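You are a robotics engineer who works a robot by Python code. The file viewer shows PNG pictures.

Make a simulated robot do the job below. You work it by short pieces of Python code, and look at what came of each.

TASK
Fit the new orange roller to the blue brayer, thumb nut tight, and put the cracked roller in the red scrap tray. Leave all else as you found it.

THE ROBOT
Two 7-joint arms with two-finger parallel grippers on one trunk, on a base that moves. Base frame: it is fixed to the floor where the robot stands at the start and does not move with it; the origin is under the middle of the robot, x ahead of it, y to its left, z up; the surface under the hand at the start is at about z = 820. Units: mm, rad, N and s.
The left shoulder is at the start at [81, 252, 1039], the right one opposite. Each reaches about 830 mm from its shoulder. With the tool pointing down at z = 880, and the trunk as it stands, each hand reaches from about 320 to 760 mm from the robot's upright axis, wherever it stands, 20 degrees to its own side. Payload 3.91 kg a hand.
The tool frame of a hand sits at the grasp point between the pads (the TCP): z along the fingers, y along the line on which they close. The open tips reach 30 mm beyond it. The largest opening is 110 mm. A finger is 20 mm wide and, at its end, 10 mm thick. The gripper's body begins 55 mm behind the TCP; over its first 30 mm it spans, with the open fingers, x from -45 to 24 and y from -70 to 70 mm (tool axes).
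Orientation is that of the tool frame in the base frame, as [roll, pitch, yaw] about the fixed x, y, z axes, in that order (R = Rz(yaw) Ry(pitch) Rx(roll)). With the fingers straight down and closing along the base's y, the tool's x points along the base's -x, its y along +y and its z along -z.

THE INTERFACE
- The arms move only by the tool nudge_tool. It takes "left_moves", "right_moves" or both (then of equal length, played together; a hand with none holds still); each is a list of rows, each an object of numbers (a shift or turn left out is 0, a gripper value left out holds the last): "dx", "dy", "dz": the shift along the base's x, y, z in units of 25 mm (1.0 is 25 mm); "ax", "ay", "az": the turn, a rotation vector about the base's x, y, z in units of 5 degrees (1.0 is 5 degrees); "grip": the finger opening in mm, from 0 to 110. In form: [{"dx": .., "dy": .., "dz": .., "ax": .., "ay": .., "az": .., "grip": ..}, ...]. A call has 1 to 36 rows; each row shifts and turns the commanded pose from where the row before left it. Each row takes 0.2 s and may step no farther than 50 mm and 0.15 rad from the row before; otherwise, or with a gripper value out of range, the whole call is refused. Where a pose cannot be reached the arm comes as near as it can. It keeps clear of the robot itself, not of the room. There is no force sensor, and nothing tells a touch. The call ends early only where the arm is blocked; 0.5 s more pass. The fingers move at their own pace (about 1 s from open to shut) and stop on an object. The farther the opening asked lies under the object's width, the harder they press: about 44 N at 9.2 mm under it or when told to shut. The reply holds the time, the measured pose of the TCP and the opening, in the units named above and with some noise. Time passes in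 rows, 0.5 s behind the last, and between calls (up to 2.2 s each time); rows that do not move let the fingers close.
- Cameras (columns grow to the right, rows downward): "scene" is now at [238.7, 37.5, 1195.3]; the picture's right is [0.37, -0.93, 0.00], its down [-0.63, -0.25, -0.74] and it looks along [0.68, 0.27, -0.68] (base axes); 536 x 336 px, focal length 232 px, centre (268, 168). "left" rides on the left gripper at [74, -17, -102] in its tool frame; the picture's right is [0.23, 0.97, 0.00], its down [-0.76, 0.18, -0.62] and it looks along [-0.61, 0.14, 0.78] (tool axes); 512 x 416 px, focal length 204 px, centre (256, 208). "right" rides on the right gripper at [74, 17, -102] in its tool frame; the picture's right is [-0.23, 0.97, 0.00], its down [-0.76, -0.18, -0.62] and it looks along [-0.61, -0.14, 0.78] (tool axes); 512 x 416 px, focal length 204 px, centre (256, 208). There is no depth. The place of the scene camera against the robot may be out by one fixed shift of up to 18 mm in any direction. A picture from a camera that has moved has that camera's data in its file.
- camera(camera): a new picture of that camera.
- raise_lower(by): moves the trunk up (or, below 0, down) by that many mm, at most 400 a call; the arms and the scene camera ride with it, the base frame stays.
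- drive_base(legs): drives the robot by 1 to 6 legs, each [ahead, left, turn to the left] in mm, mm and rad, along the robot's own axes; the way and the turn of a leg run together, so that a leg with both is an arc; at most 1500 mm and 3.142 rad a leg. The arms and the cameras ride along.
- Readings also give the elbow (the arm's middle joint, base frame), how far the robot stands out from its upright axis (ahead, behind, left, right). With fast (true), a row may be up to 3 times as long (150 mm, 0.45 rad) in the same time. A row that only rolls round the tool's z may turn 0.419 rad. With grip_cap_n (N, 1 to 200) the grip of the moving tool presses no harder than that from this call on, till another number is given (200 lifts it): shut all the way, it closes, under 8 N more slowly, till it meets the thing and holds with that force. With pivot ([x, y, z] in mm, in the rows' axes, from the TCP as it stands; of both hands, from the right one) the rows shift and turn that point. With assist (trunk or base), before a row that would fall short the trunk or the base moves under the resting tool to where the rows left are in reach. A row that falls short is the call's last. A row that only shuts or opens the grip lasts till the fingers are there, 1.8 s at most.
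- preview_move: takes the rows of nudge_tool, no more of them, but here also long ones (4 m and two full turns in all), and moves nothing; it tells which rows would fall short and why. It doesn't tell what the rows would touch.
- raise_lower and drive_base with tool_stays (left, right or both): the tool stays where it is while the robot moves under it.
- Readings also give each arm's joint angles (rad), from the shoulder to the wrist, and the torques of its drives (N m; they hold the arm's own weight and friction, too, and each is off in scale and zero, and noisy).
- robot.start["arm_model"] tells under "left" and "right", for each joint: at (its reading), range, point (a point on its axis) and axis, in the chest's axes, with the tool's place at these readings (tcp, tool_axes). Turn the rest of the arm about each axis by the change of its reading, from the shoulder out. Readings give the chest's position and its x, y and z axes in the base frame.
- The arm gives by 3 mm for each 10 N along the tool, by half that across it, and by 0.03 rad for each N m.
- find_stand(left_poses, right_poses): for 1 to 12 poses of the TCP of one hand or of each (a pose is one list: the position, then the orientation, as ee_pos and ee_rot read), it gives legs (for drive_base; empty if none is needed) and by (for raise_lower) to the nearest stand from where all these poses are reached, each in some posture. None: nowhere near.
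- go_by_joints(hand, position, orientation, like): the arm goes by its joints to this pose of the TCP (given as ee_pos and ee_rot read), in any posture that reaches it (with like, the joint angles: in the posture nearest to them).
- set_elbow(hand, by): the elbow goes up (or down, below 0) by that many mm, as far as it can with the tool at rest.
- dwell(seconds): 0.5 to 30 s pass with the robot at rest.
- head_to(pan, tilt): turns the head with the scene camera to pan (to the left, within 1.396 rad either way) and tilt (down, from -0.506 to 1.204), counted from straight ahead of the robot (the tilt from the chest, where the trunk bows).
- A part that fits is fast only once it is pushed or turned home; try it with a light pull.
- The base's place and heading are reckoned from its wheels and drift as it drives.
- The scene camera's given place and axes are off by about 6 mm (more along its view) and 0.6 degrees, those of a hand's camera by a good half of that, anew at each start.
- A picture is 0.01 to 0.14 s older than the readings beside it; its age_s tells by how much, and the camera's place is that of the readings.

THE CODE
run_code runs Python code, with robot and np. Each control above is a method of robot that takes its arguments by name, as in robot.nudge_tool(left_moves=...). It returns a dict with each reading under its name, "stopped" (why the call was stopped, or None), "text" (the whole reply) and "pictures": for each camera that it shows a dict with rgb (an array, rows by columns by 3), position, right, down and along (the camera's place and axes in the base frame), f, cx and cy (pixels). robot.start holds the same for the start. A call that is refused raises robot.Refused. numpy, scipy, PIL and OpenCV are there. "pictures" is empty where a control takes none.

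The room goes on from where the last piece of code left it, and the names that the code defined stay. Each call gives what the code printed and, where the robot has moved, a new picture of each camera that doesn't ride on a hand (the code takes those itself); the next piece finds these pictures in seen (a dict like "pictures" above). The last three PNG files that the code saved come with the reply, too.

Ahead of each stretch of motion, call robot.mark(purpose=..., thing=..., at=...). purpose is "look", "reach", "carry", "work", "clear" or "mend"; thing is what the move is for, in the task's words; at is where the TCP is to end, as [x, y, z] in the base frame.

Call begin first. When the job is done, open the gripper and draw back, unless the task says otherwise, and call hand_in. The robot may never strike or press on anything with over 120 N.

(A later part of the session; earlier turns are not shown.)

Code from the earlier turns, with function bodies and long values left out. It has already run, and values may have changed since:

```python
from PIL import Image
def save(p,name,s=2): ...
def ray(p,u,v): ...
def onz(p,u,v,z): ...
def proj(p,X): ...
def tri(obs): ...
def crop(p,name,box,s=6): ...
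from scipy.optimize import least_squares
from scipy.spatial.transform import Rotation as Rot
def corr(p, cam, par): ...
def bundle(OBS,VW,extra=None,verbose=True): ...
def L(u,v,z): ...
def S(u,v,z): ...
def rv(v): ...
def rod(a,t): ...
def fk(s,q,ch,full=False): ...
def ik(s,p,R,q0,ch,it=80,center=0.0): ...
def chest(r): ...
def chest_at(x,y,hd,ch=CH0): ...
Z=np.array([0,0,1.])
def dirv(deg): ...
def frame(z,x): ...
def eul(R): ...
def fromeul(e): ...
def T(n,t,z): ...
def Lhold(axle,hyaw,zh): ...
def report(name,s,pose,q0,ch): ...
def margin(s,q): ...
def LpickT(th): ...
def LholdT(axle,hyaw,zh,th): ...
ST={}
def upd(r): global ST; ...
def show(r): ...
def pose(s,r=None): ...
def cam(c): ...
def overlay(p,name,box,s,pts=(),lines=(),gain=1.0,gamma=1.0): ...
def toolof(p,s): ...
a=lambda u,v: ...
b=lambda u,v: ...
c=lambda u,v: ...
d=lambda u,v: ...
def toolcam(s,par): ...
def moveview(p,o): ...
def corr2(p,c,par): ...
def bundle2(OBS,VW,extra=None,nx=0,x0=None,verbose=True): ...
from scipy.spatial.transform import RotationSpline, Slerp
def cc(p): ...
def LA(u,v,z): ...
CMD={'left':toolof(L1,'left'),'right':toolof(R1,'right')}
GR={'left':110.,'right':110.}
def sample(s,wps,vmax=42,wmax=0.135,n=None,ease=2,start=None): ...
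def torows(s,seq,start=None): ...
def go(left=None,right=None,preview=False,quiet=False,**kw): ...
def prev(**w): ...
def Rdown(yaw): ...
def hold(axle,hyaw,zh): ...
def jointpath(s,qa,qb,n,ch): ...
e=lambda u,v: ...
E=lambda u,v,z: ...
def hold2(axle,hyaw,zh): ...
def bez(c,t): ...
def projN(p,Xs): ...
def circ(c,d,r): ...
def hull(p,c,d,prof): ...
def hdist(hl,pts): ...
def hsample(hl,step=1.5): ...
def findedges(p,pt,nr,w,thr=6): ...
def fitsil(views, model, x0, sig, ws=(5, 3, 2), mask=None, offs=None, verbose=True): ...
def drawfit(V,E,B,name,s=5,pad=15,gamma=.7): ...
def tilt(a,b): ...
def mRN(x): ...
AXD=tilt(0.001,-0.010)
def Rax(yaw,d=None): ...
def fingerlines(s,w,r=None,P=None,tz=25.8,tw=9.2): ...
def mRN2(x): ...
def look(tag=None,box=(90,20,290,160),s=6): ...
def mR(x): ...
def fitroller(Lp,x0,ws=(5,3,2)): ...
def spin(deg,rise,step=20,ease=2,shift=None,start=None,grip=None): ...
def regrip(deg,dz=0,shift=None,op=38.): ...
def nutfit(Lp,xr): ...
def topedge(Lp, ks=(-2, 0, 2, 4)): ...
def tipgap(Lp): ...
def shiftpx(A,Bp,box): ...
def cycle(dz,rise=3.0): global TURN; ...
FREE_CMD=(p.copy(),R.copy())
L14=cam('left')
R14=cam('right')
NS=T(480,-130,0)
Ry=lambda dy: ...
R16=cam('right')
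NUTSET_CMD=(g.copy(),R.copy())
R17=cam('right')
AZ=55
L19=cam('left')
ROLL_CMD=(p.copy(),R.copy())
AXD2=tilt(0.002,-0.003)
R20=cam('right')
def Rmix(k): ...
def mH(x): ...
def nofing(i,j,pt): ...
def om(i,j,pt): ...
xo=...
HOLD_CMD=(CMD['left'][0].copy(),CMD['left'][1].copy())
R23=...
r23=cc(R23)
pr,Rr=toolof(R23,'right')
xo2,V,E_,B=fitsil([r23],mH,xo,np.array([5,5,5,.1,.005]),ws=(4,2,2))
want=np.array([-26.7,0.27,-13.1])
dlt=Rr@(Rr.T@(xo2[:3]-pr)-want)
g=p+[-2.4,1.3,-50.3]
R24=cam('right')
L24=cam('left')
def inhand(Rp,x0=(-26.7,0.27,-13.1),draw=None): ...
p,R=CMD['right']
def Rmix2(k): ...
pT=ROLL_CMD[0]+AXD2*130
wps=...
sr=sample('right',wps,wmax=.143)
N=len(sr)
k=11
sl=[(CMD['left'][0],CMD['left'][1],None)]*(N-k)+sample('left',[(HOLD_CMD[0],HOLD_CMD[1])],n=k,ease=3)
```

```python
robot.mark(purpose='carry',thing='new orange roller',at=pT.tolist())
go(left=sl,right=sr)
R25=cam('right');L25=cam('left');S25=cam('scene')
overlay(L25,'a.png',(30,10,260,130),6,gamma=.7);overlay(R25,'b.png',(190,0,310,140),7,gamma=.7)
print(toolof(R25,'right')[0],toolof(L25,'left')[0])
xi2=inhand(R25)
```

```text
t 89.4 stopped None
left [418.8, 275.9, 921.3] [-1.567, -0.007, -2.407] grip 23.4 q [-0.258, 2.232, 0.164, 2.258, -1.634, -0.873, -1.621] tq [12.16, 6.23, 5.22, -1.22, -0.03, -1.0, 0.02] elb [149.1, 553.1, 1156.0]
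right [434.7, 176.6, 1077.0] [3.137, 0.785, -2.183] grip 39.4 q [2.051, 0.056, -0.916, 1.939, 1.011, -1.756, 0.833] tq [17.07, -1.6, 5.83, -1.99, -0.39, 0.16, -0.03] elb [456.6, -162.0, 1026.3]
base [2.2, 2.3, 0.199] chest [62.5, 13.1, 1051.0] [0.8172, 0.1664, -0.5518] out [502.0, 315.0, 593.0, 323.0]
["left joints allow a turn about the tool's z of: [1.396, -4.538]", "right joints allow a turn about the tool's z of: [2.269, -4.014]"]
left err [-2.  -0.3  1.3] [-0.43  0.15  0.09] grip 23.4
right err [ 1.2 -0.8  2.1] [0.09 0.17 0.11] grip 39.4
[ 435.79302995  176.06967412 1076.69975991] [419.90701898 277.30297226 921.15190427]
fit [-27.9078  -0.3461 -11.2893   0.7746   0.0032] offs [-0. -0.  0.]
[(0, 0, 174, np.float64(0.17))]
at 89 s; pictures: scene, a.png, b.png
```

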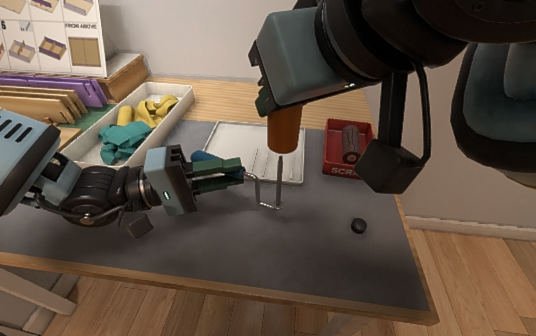

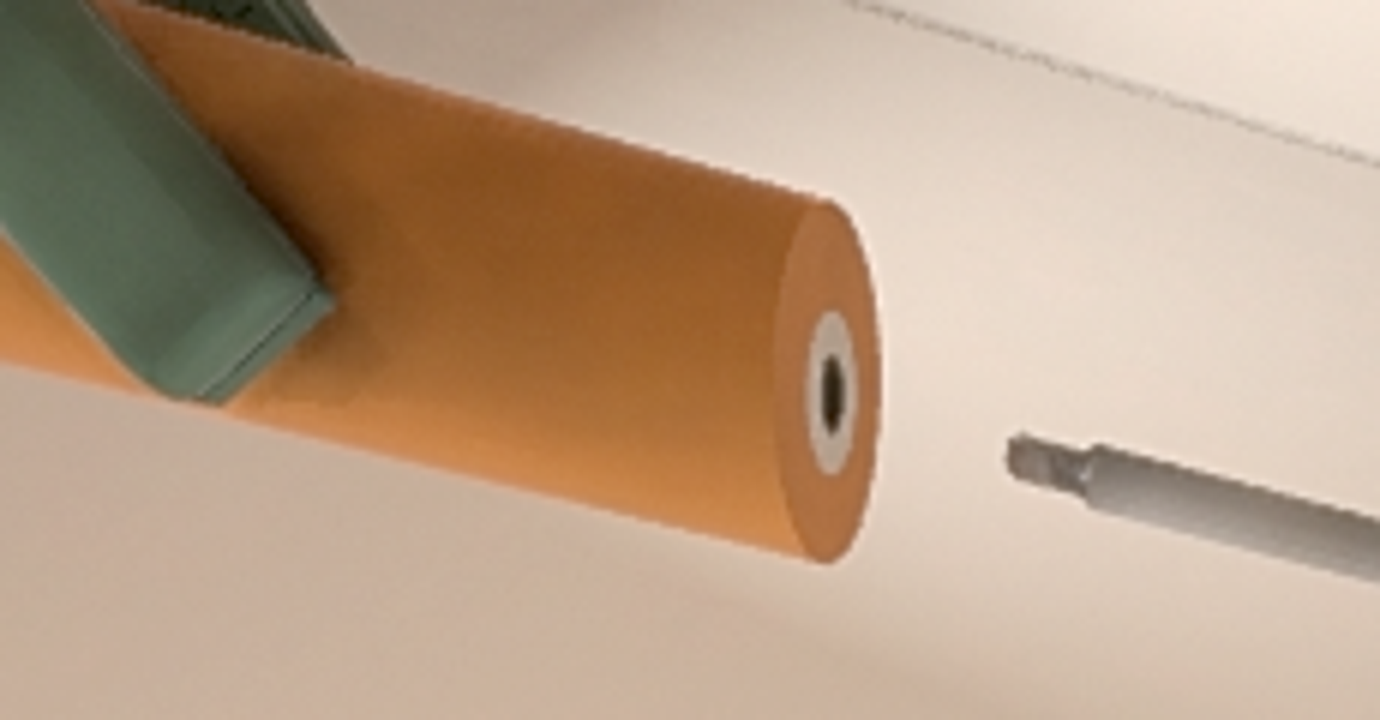

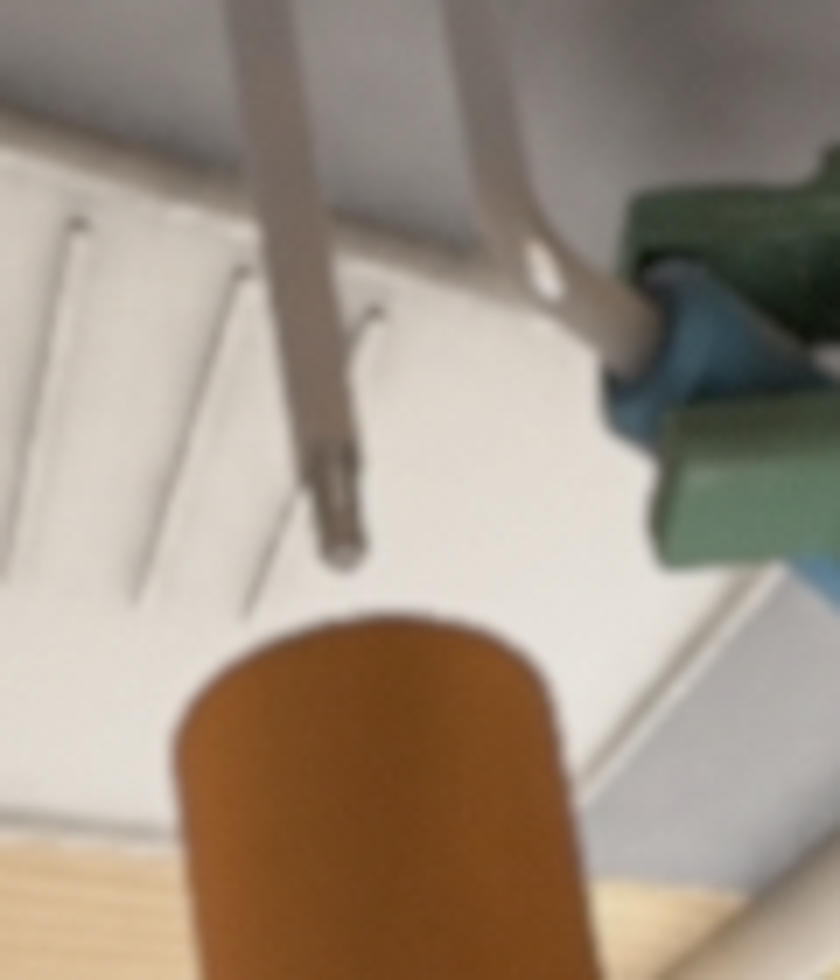

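```python
def mRA(x):
    cb=x[:3];d=tilt(x[3],x[4]);ct=x[5:8];e=tilt(x[8],x[9])
    return [(cb,d,[(0,20),(100,20)]),(ct,e,[(0,2.4),(-.7,3),(-10,3)]),(ct,e,[(-9.5,3.2),(-10.5,4),(-108,4)])]
def alignfit(Lp,Rp,x0,name='c.png'):
    l,r=cc(Lp),cc(Rp)
    def mask(i,j,pt):
        if j==0:
            if i==1: return (pt[:,1]<160)|(pt[:,1]>228)&(pt[:,0]<285)
            ub=proj(l,x0[:3])[0];return pt[:,0]>ub-70
        if j==2: return pt[:,0]<318 if i==0 else pt[:,1]>2
        return np.ones(len(pt),bool)
    x,V,E_,B=fitsil([l,r],mRA,x0,np.array([10,10,10,.1,.1,10,10,10,.1,.1]),ws=(4,3,2,2),mask=mask,offs=[1e-3,2.5])
    drawfit(V,E_,B,name,s=4)
    e=tilt(x[8],x[9]);v=x[:3]-x[5:8];lat=v-e*(v@e)
    print('gap',(v@e).round(2),'lateral',lat.round(2),'tilt diff deg',np.degrees(x[3:5]-x[8:10]).round(2))
    return x,lat
l25,r25=cc(L25),cc(R25)
tp,_=tri([(l25,30+1008/6,10+455/6),(r25,190+343/7,550/7)]);print(tp,_)
pr,Rr=toolof(R25,'right');cb0=pr+Rr@(xi2[:3]+100*np.array([np.cos(xi2[3]),xi2[4],np.sin(xi2[3])]));print(cb0,(proj(l25,cb0)-[30,10])*6)
xa,lat=alignfit(L25,R25,np.r_[cb0,0,0,tp,0,0])
```

```text
[441.84978328 186.91121158 981.22782944] [array([ 1.3, -0.8]), array([0.6, 1.7])]
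[ 441.78261316  184.85518458 1004.41627828] [837.44774359 388.64211095]
fit [ 441.9084  185.7201 1004.7572    0.0027   -0.0003  441.8707  187.595   980.9768   -0.       -0.0045] offs [-0.  -0.  -0.   0.   0.8  0.3]
[(0, 0, 139, np.float64(0.11)), (0, 1, 20, np.float64(0.61)), (0, 2, 144, np.float64(0.2)), (1, 0, 173, np.float64(0.18)), (1, 1, 18, np.float64(0.51)), (1, 2, 82, np.float64(0.36))]
gap 23.79 lateral [ 0.04 -1.77 -0.01] tilt diff deg [0.16 0.24]
at 89 s; pictures: c.png
```

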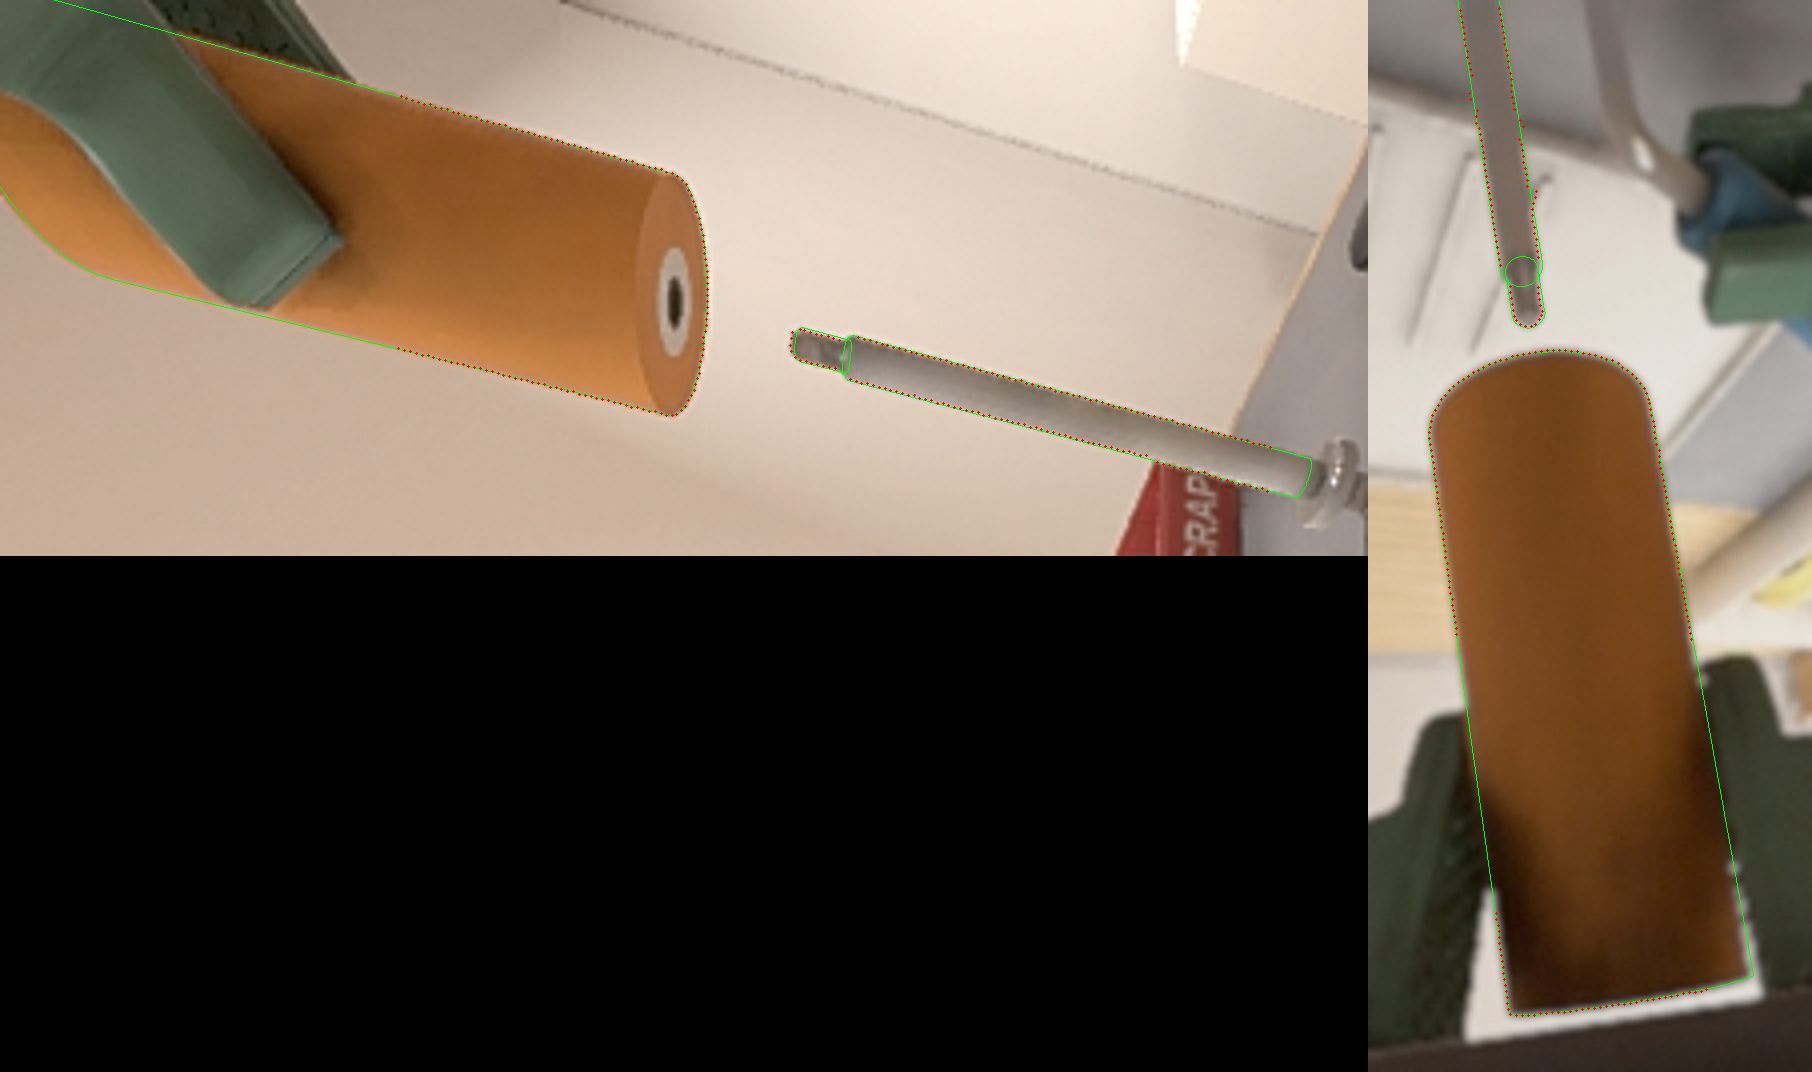

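```python
p,R=CMD['right'];e=tilt(xa[8],xa[9]);mv_=-lat-e*20.5
robot.mark(purpose='work',thing='new orange roller',at=ROLL_CMD[0].tolist())
go(right=sample('right',[(p+mv_,R,None,8)],ease=1))
R26=cam('right');L26=cam('left')
x0=xa.copy();x0[:3]+=mv_
xa2,lat=alignfit(L26,R26,x0)
overlay(L26,'a.png',(130,40,250,120),9,gamma=.7)
```

```text
t 90.5 stopped None
left [419.3, 276.5, 920.9] [-1.567, -0.007, -2.407] grip 23.4 q [-0.257, 2.232, 0.162, 2.258, -1.635, -0.873, -1.62] tq [11.88, 5.7, 5.39, -1.25, -0.11, -1.07, 0.1] elb [150.0, 551.9, 1157.4]
right [436.1, 178.5, 1055.0] [3.141, 0.782, -2.18] grip 39.4 q [2.009, 0.065, -0.949, 1.962, 0.972, -1.731, 0.836] tq [17.21, -1.08, 6.06, -1.2, -0.35, 0.29, -0.04] elb [453.7, -164.0, 1010.1]
base [2.2, 2.3, 0.199] chest [62.4, 13.4, 1051.0] [0.8172, 0.1662, -0.5518] out [504.0, 315.0, 593.0, 325.0]
["right joints allow a turn about the tool's z of: [2.443, -4.014]"]
right err [ 2.7 -0.8  0.6] [-0.15  0.13  0.12] grip 39.4
fit [442.3714 188.9897 982.7283   0.0023   0.0018 441.9536 188.1257 980.9791   0.0009  -0.0047] offs [-0.  -0.   0.   0.   2.2 -1.7]
[(0, 0, 131, np.float64(0.1)), (0, 1, 9, np.float64(0.55)), (0, 2, 145, np.float64(0.22)), (1, 0, 166, np.float64(0.21)), (1, 2, 114, np.float64(0.37))]
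gap 1.75 lateral [0.42 0.87 0.  ] tilt diff deg [0.08 0.37]
at 91 s; pictures: scene, c.png, a.png
```

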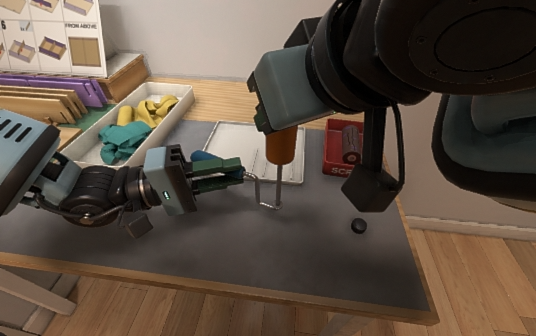

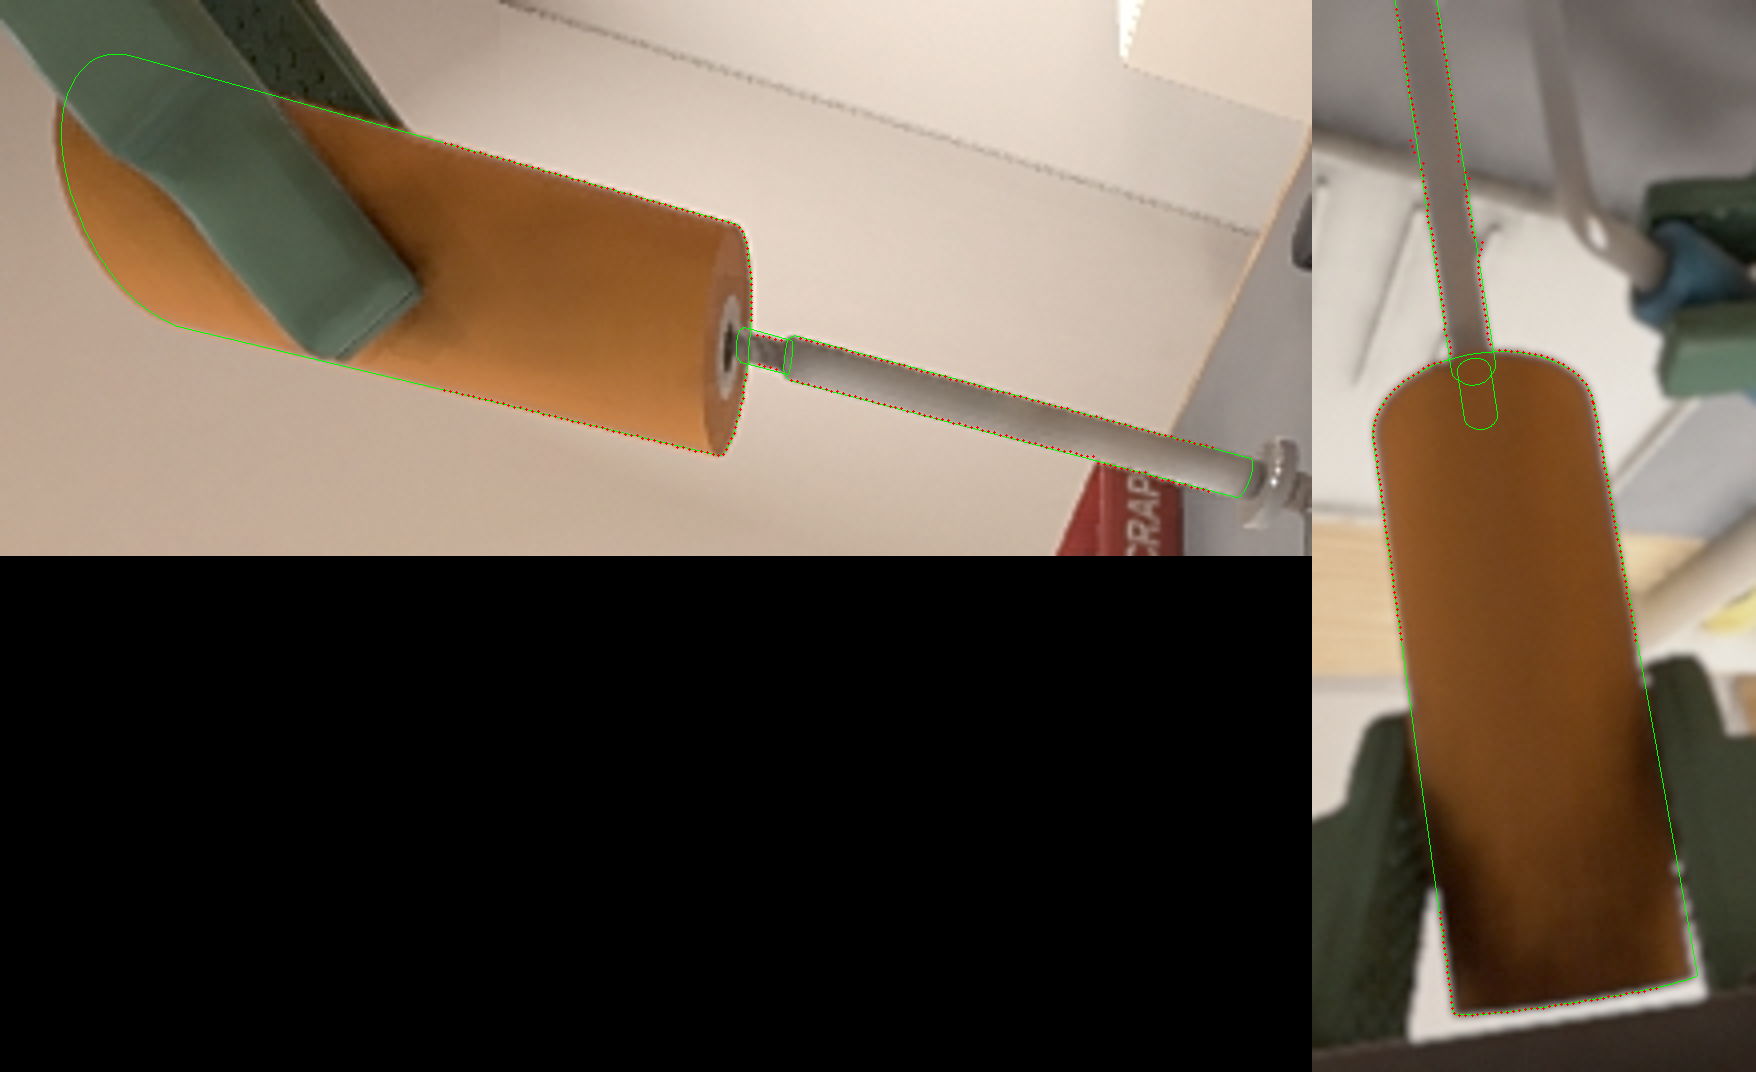

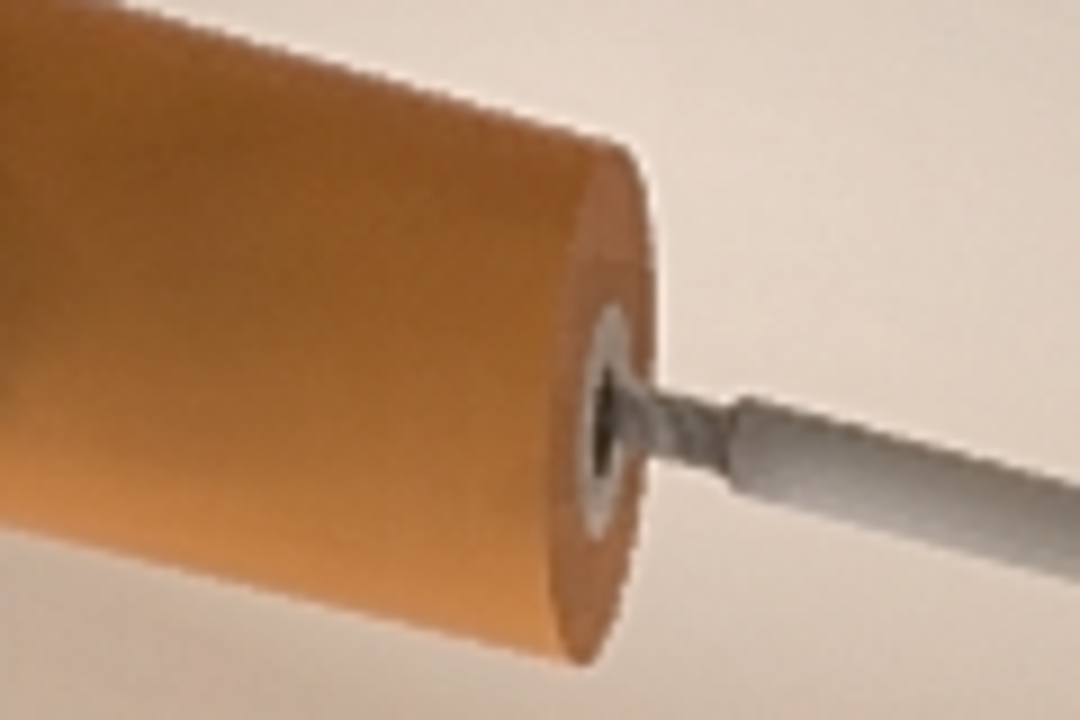

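```python
p,R=CMD['right'];e=tilt(xa2[8],xa2[9]);p1=p+np.array([-0.35,-0.7,0])
sr=[(p1-e*k,R,None) for k in(0.5,2.5,5,8,11,14,17,20,22)]
go(right=sr)
R27=cam('right');L27=cam('left')
overlay(L27,'a.png',(60,10,370,190),4,gamma=.7)
print(toolof(L27,'left')[0],eul(toolof(L27,'left')[1]),shiftpx(L26,L27,(315,105,355,170)))
```

```text
t 92.7 stopped None
left [419.1, 276.3, 920.8] [-1.569, -0.006, -2.409] grip 23.4 q [-0.257, 2.232, 0.161, 2.257, -1.637, -0.873, -1.618] tq [12.44, 6.32, 5.22, -1.85, 0.01, -1.15, 0.16] elb [150.0, 551.9, 1157.4]
right [433.2, 177.6, 1034.7] [-3.141, 0.786, -2.178] grip 39.4 q [1.965, 0.084, -0.979, 1.998, 0.935, -1.714, 0.846] tq [16.71, -1.36, 6.1, -0.88, -0.16, 0.22, -0.02] elb [456.5, -167.2, 994.3]
base [2.2, 2.3, 0.199] chest [62.4, 13.3, 1051.0] [0.8173, 0.1662, -0.5518] out [502.0, 315.0, 593.0, 330.0]
["right joints allow a turn about the tool's z of: [2.443, -4.189]"]
right err [ 0.2 -1.1  2.3] [ 0.01 -0.04  0.19] grip 39.4
[419.67874775 277.60753373 921.24933427] [-1.56763109 -0.00640473 -2.40932769] (array([0., 0.]), 0.987)
at 93 s; pictures: scene, a.png
```

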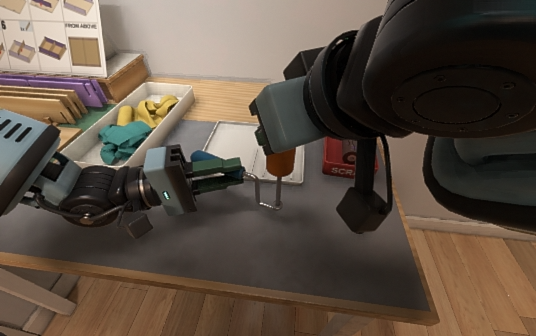

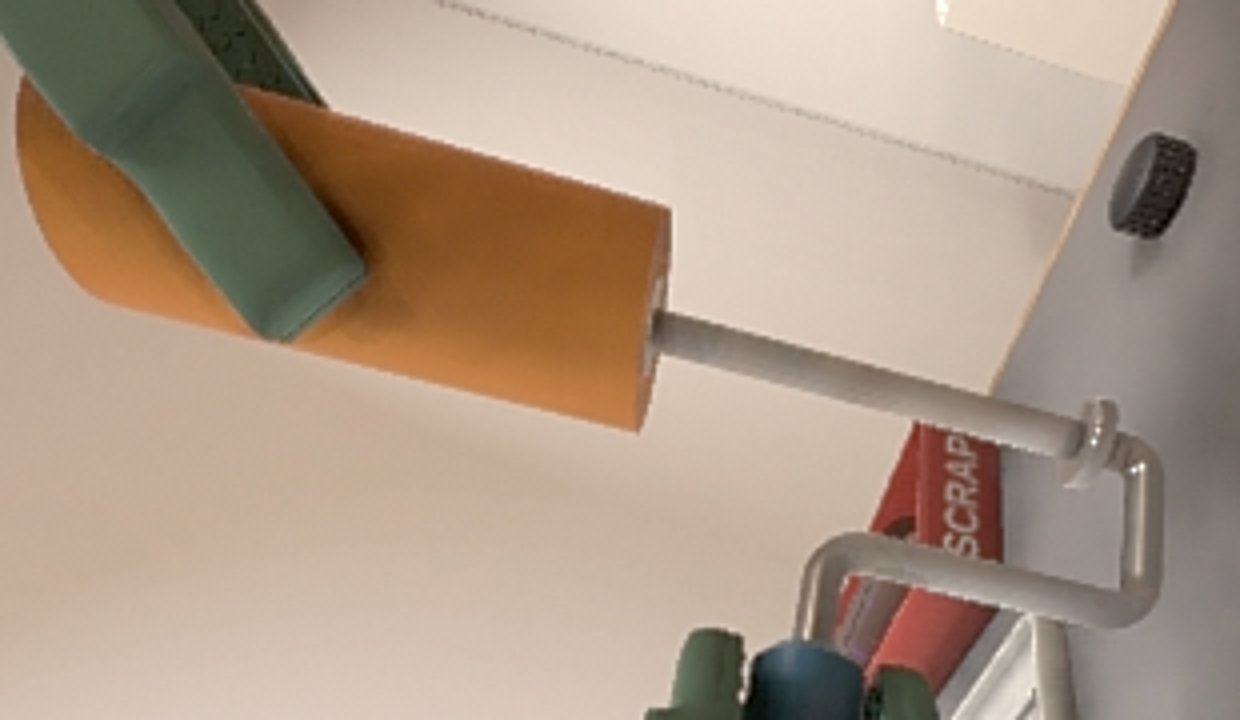

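```python
p,R=CMD['right'];g=p-e*90.5
go(right=sample('right',[(g,R,None,13)],ease=3))
R28=cam('right');L28=cam('left')
ims=[overlay(P_,None,(180,40,370,190),4,gamma=.7) for P_ in(L19,L28)]
W=Image.new('RGB',(760*2,600))
for i,im in enumerate(ims):W.paste(im,(760*i,0))
W.save('a.png')
print(toolof(L28,'left')[0],eul(toolof(L28,'left')[1]),shiftpx(L27,L28,(335,125,355,170)))
```

```text
t 94.7 stopped None
left [419.5, 276.0, 920.5] [-1.569, -0.005, -2.408] grip 23.4 q [-0.243, 2.231, 0.159, 2.264, -1.632, -0.866, -1.618] tq [11.79, 6.27, 5.66, -1.39, 0.15, -1.34, 0.09] elb [147.5, 551.1, 1160.6]
right [435.6, 178.3, 943.0] [3.136, 0.786, -2.18] grip 39.4 q [1.808, 0.159, -1.127, 2.073, 0.773, -1.587, 0.862] tq [16.38, -1.2, 6.21, -0.31, -0.21, -0.35, -0.13] elb [443.2, -189.0, 935.1]
base [2.3, 2.3, 0.199] chest [64.3, 13.2, 1047.9] [0.8157, 0.1659, -0.5542] out [503.0, 316.0, 593.0, 352.0]
["right joints allow a turn about the tool's z of: [2.443, -4.712]"]
right err [ 2.6 -0.8  1.1] [0.16 0.17 0.32] grip 39.4
[420.11893064 277.41454346 921.06745844] [-1.56938404 -0.00644548 -2.40700287] (array([0., 0.]), 0.757)
at 95 s; pictures: scene, a.png
```

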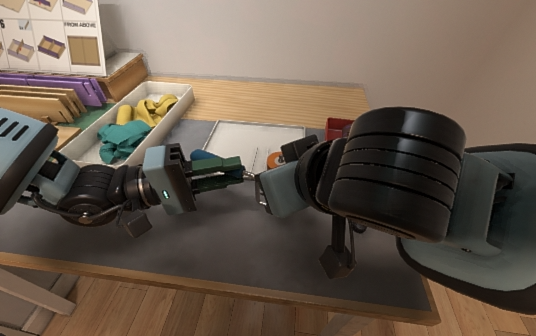

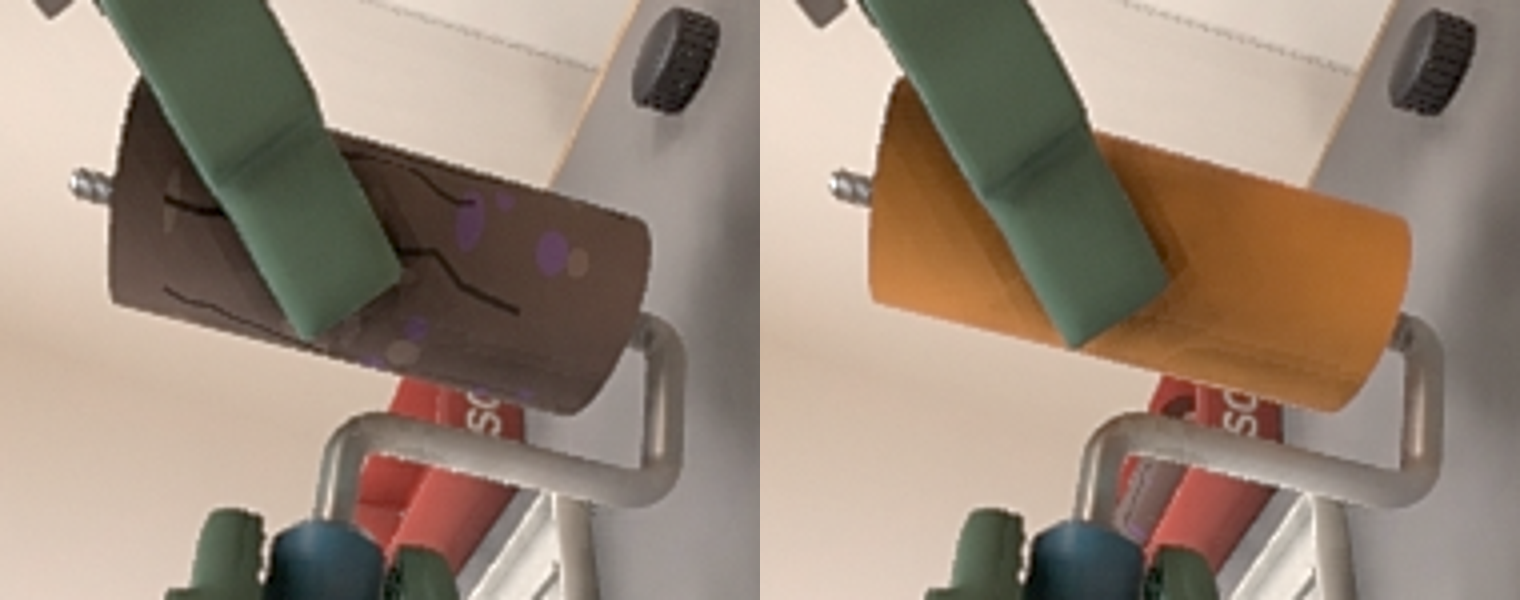

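```python
p,R=CMD['right']
pn,Rn=NUTSET_CMD
sl_=Slerp([0,1],Rot.from_matrix([R,Rn]))
GR['right']=62.
sr=sample('right',[(p-R[:,2]*58,R,62,22),(np.array([462,85,950.]),sl_([.6]).as_matrix()[0],52),(pn+Z*40,Rn,44),(pn+Z*1,Rn,44,16)],wmax=.143)
GR['right']=0.
for a_,b_,c_ in sr[::2]:print(a_.round(),(a_+29*b_[:,2]).round(),(a_+b_@[74,17,-102]).round())
r=go(right=[(p,R,62.)]+sr,preview=True)
if 'every row' in r['text']:
    robot.mark(purpose='clear',thing='new orange roller',at=(p-R[:,2]*58).tolist())
    go(right=[(p,R,62.)],quiet=True)
    robot.mark(purpose='reach',thing='thumb nut',at=pn.tolist())
    go(right=sr)
    R29=cam('right');L29=cam('left');save(L29,'a.png')
    ims=[overlay(P_,None,(215,150,300,230),7,gamma=.5) for P_ in(R17,R29)]
    W=Image.new('RGB',(595*2,560))
    for i,im in enumerate(ims):W.paste(im,(595*i,0))
    W.save('b.png');print(shiftpx(R17,R29,(238,172,276,210)),toolof(R29,'right')[0],toolof(R17,'right')[0])
```

```text
[428. 173. 951.] [439. 190. 930.] [342.  81. 970.]
[410. 150. 981.] [422. 167. 961.] [ 325.   58. 1001.]
[414. 130. 981.] [423. 147. 959.] [ 348.   25. 1010.]
[428. 114. 973.] [434. 129. 949.] [ 389.    0. 1015.]
[447.  98. 962.] [450. 111. 936.] [ 435.  -15. 1019.]
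[463.  84. 949.] [464.  93. 922.] [ 476.  -20. 1021.]
[480.  66. 929.] [480.  72. 900.] [ 515.  -21. 1014.]
[493.  52. 901.] [493.  54. 872.] [544. -11. 999.]
[495.  51. 872.] [495.  51. 843.] [550.  -2. 973.]
[495.  51. 851.] [495.  51. 822.] [550.  -2. 953.]
[20] every row is in reach
right err [ 2.7 -0.7  1.1] [-0.31 -0.11  0.17] grip 62.1
t 99.7 stopped None
left [419.3, 276.4, 920.7] [-1.569, -0.005, -2.408] grip 23.4 q [-0.243, 2.231, 0.157, 2.262, -1.634, -0.867, -1.618] tq [11.91, 5.91, 5.94, -1.41, -0.06, -1.44, 0.14] elb [147.2, 553.6, 1157.4]
right [496.0, 49.4, 853.6] [-3.134, 0.004, -0.522] grip 43.5 q [2.0, 0.358, -1.363, 1.73, 1.447, -1.735, -1.075] tq [19.54, -1.05, 7.0, -0.45, 0.33, -0.33, -0.02] elb [458.4, -256.0, 996.9]
base [2.2, 2.3, 0.199] chest [63.1, 12.3, 1049.3] [0.8161, 0.166, -0.5535] out [563.0, 316.0, 593.0, 405.0]
["right joints allow a turn about the tool's z of: [4.014, -1.92]"]
right err [ 1.3 -1.3  2.4] [-0.08 -0.08  0.09] grip 43.5
(array([0.5 , 0.75]), 0.994) [497.16468838  49.16457372 853.01342456] [495.76138518  49.93283923 853.02319817]
at 100 s; pictures: scene, a.png, b.png
```

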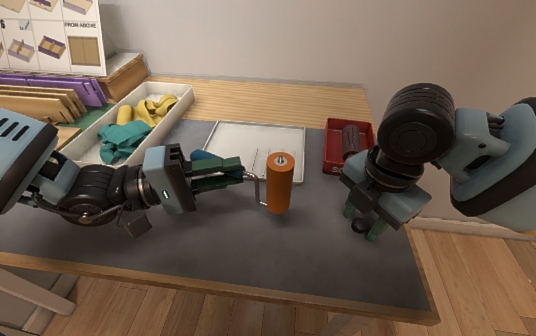

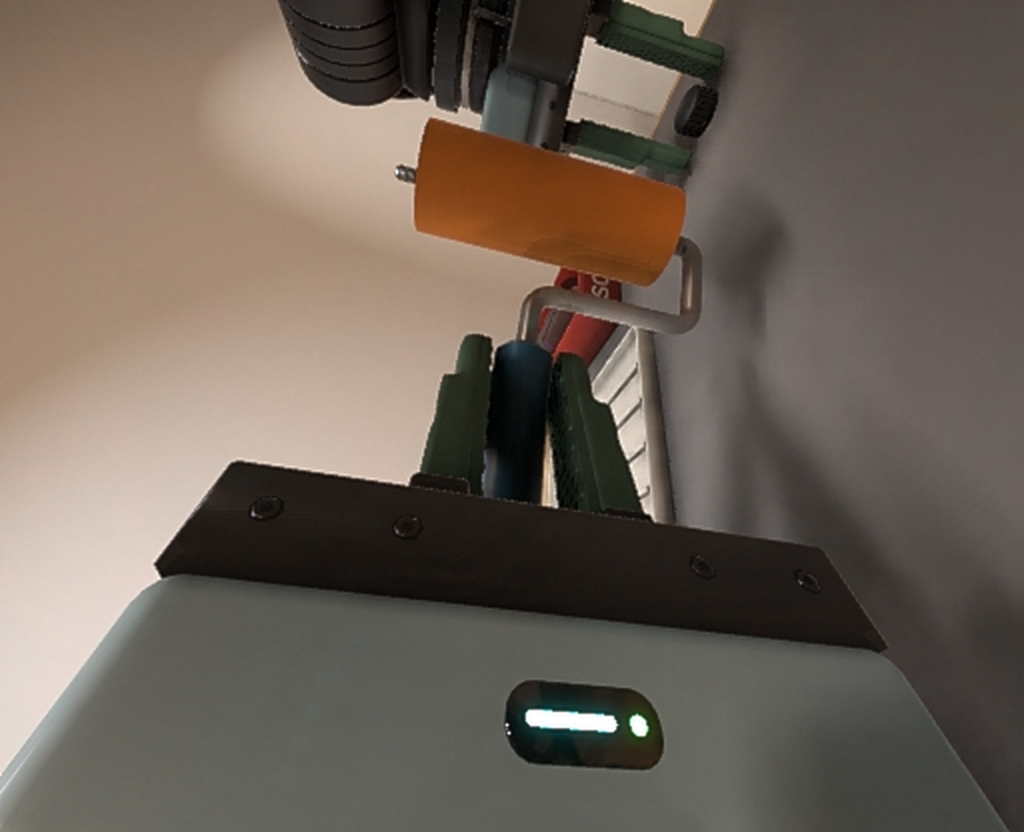

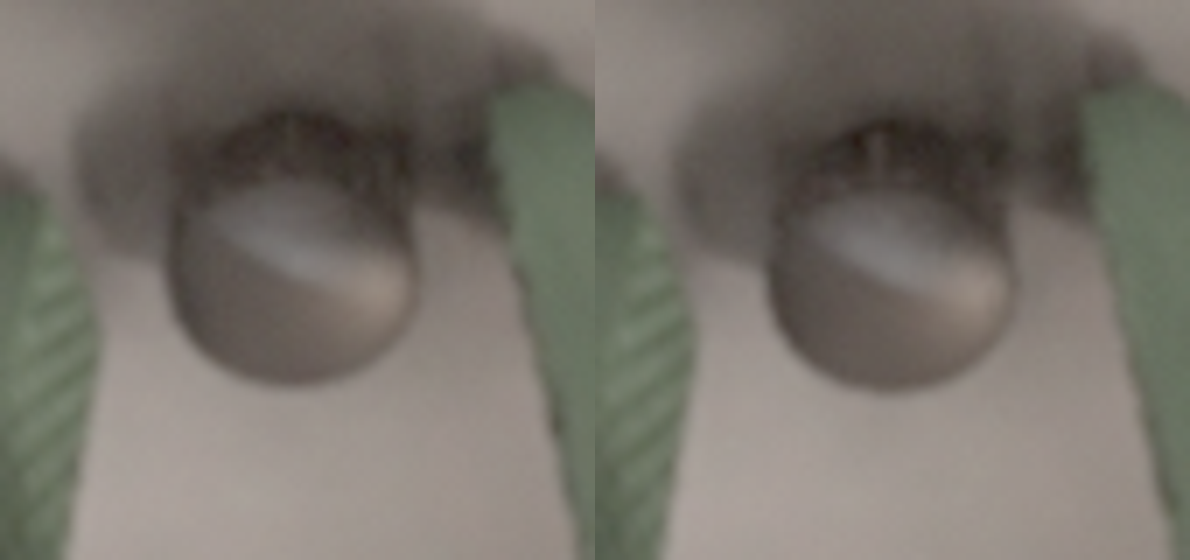

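```python
p,R=CMD['right'];g=p-Z*1.8+R[:,0]*(-0.6)
go(right=[(g,R,40.),(g,R,0.)],quiet=True)
R30=cam('right');print(shiftpx(R16,R30,(238,172,276,210)),shiftpx(R14,R30,(238,185,276,210)))
pF,RF=FREE_CMD
Ry=lambda dy:rv(-RF[:,2]*np.radians(dy))@RF
tg=pF+AXD*14
sr=sample('right',[(g+Z*45,Ry(-88),None,25),(NS+[-10,25,975],Ry(-55)),(tg+[14,-45,6],Ry(-18),None,35),(tg,RF,None,22)],wmax=.143)
for a_,b_,c_ in sr:print(a_.round(),(a_+32*b_[:,2]).round())
r=go(right=sr,preview=True)
if 'every row' in r['text'] and 22<ST['right_grip_width']<26:
    robot.mark(purpose='carry',thing='thumb nut',at=tg.tolist())
    go(right=sr)
    L31=cam('left');R31=cam('right');S31=cam('scene')
    ims=[overlay(P_,None,(150,40,230,120),9,gamma=.55) for P_ in(L14,L31)]
    W=Image.new('RGB',(720*2,720))
    for i,im in enumerate(ims):W.paste(im,(720*i,0))
    W.save('a.png')
    ims=[overlay(P_,None,(200,120,310,230),7,gamma=.6) for P_ in(R14,R31)]
    W=Image.new('RGB',(770*2,770))
    for i,im in enumerate(ims):W.paste(im,(770*i,0))
    W.save('b.png')
```

```text
right err [ 2.2 -2.1  1.3] [ 0.02 -0.13  0.09] grip 23.7
(array([0.25, 0.38]), 0.989) (array([0.25, 0.62]), 0.842)
[494.  51. 860.] [494.  51. 828.]
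[494.  51. 881.] [494.  51. 849.]
[494.  51. 904.] [494.  52. 872.]
[493.  55. 926.] [493.  56. 894.]
[490.  62. 947.] [490.  63. 915.]
[487.  71. 966.] [487.  71. 934.]
[483.  80. 982.] [483.  80. 950.]
[476.  92. 998.] [476.  92. 966.]
[ 468.  107. 1012.] [468. 107. 980.]
[ 460.  124. 1023.] [460. 124. 991.]
[ 452.  141. 1027.] [452. 141. 995.]
[ 445.  160. 1027.] [445. 161. 995.]
[ 440.  178. 1024.] [440. 178. 992.]
[ 438.  187. 1021.] [438. 187. 989.]
[14] every row is in reach
t 103.7 stopped None
left [419.3, 276.5, 920.6] [-1.569, -0.005, -2.408] grip 23.4 q [-0.253, 2.238, 0.157, 2.258, -1.632, -0.876, -1.621] tq [12.77, 6.06, 5.99, -1.22, -0.11, -1.44, 0.18] elb [150.1, 551.9, 1160.6]
right [438.3, 185.5, 1023.3] [-3.137, -0.009, 1.228] grip 23.7 q [2.424, -0.073, -1.372, 1.307, 1.789, -1.798, -2.735] tq [18.63, 2.3, 6.24, -2.86, 0.24, -0.22, -0.02] elb [429.9, -116.2, 1133.5]
base [2.3, 2.3, 0.199] chest [63.2, 14.1, 1051.8] [0.8171, 0.1661, -0.552] out [545.0, 315.0, 592.0, 311.0]
["right joints allow a turn about the tool's z of: [5.585, -0.175]"]
right err [ 0.4 -1.1  2.1] [0.   0.01 0.36] grip 23.7
at 104 s; pictures: scene, a.png, b.png
```

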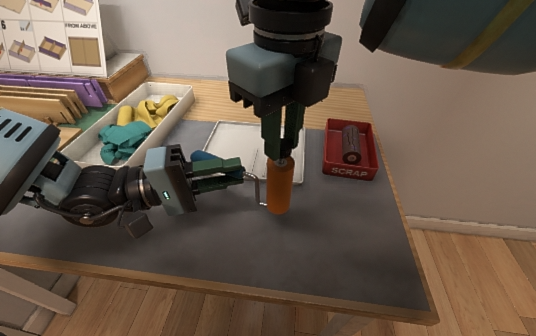

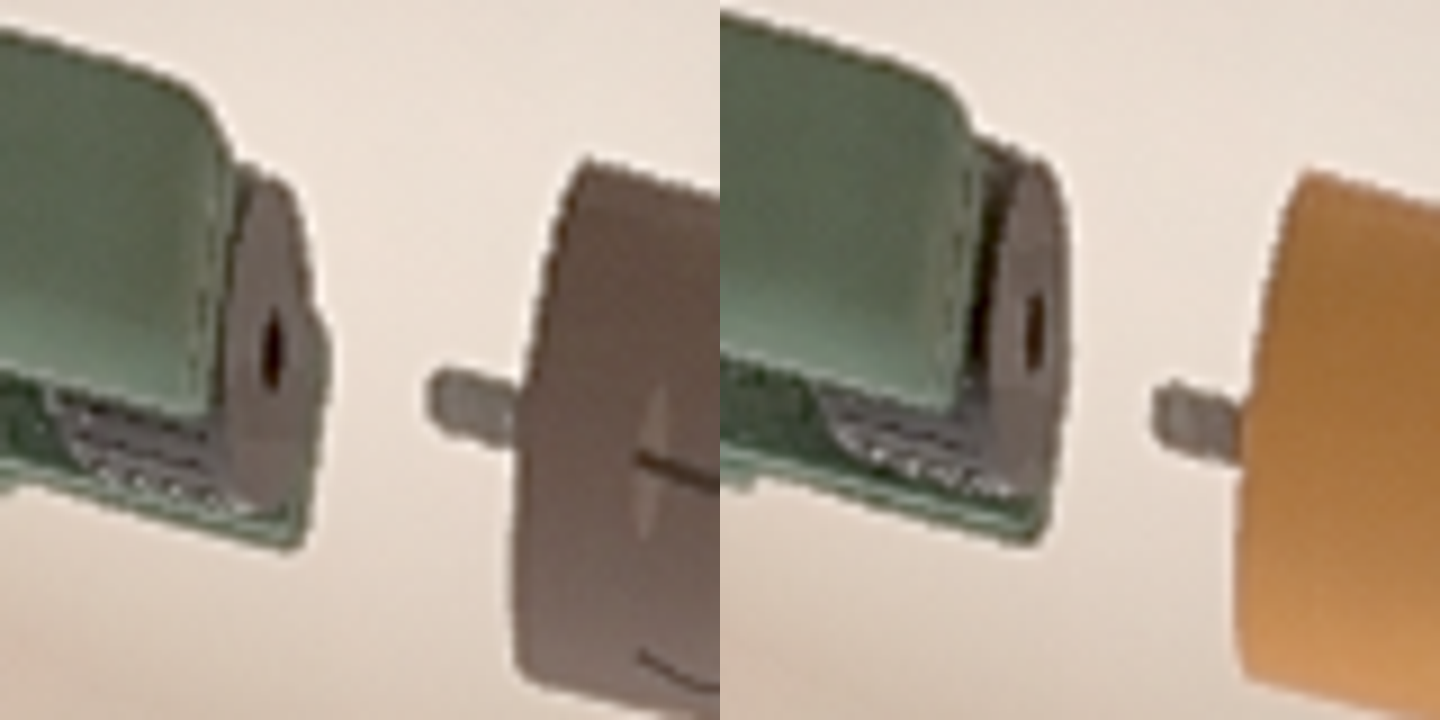

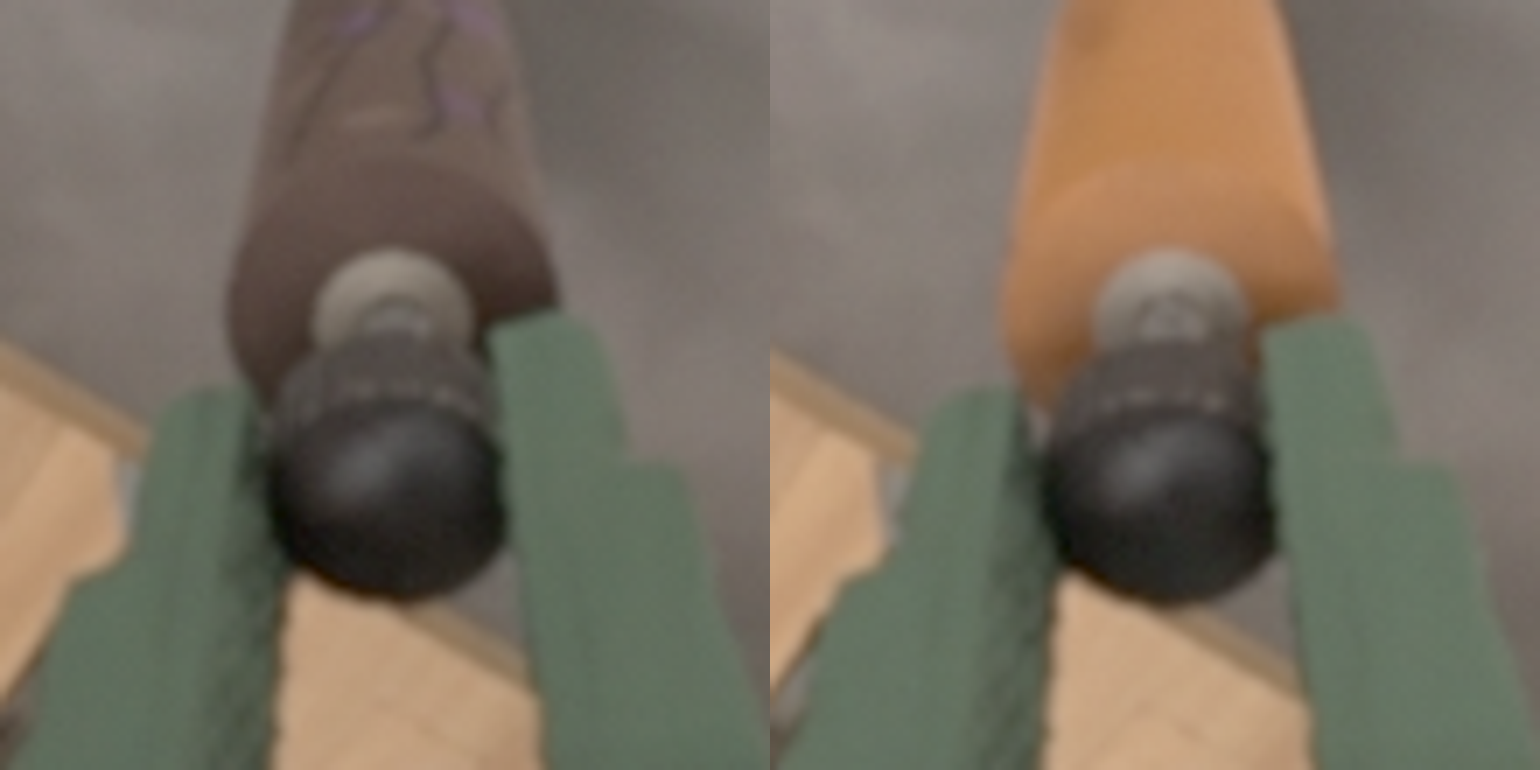

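```python
def blob(p,u,v,r=6):
    x0,y0=int(u)-r,int(v)-r;a=p['rgb'][y0:y0+2*r+1,x0:x0+2*r+1].astype(float).sum(2)
    yy,xx=np.mgrid[y0:y0+2*r+1,x0:x0+2*r+1]+.5
    m=(np.abs(xx-u)<2.6)&(np.abs(yy-v)<r);bg=np.percentile(a[m],80);w=np.clip(bg-a-0.25*(bg-a[m].min()),0,None)*m
    return np.array([(w*xx).sum(),(w*yy).sum()])/w.sum()
def mNA(x):
    top=x[:3];e=tilt(x[3],x[4]);ct=top+np.r_[x[5],x[6],0]+e*x[7];cn=x[8:11]
    return [(top,e,[(0,20),(-100,20)]),(ct,e,[(0,2.2),(-.7,2.9),(-7,2.9)]),(cn,NAX,[(0,11.9),(1,12.8),(13.6,12.8),(16.2,10.3)])]
def nutalign(Lp,Rp,x0,hole,name='c.png'):
    global NAX
    l,r=cc(Lp),cc(Rp);pr,Rr=toolof(Rp,'right');NAX=-Rr[:,2]
    hp=blob(Lp,*hole)
    x=np.r_[x0,0,0,0]
    for w in(4,3,2,2):
        B=mNA(x);rr=dict(r,position=r['position']+x[11:]);E=[]
        for i,j,p,fn in[(0,0,l,lambda pt:(np.abs(pt[:,1]-proj(l,x[:3])[1])>8)|(pt[:,0]>300)),(0,1,l,lambda pt:(pt[:,0]<206)&(pt[:,0]>hp[0]+5)),
                        (0,2,l,lambda pt:(pt[:,0]>hp[0]-3)&(pt[:,1]<hp[1]-5)),(1,0,rr,lambda pt:pt[:,1]<160),(1,2,rr,lambda pt:(pt[:,1]>196)&(np.abs(pt[:,0]-256)<13))]:
            pt,nr=hsample(hull(p,*B[j]),1.0);ok=fn(pt);E.append((i,j,findedges(p,pt[ok],nr[ok],w)))
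        def f(y):
            B=mNA(y);V=[l,dict(r,position=r['position']+y[11:])]
            return np.concatenate([(y[:11]-x0)/[10,10,10,.05,.05,.4,.4,2,10,10,10],y[11:]/2.5,(proj(l,y[8:11])-hp)*4]+[hdist(hull(V[i],*B[j]),e) for i,j,e in E if len(e)])
        x=least_squares(f,x,loss='soft_l1',f_scale=.5,x_scale=[1,1,1,.01,.01]+[1]*9,max_nfev=25).x
    B=mNA(x);V=[l,dict(r,position=r['position']+x[11:])];drawfit(V,E,B,name,s=5)
    e=B[1][1];v=x[8:11]-B[1][0];lat=v-e*(v@e)
    print(x.round(3));print('hole resid',proj(l,x[8:11])-hp,'gap',(v@e).round(2),'lateral',lat.round(2),'nut in tool',(Rr.T@(x[8:11]-pr-x[11:])).round(2),'tilt diff',np.degrees(NAX-e).round(2))
    return x[:11],lat,v@e
pr,Rr=toolof(R14,'right')
x14,_,_=nutalign(L14,R14,np.r_[439.6,188.4,972.4,0,0,0,0,10.5,439.6,188,995],(150+272/9,40+347/9),'b.png')
x31,lat,gap=nutalign(L31,R31,np.r_[441,188.4,970.5,0,0,0,0,10.5,439,186,990.5],(150+315/9,40+332/9))
```

```text
[439.782 188.405 972.528   0.002  -0.005  -0.147  -0.418  10.713 439.7   187.723 996.763   0.202   4.267   2.271]
hole resid [0.1291098  0.00331015] gap 13.52 lateral [ 0.01 -0.15 -0.  ] nut in tool [-1.57 -0.02 30.  ] tilt diff [ 0.05 -0.39 -0.  ]
[440.664 188.638 970.11    0.005  -0.009   0.169   0.216  10.818 438.516 186.286 991.587  -1.327   4.932   0.358]
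hole resid [0.03571861 0.23187658] gap 10.67 lateral [-2.42 -2.37 -0.01] nut in tool [-2.8   0.06 30.91] tilt diff [-0.31 -0.04  0.  ]
at 104 s; pictures: b.png, c.png
```

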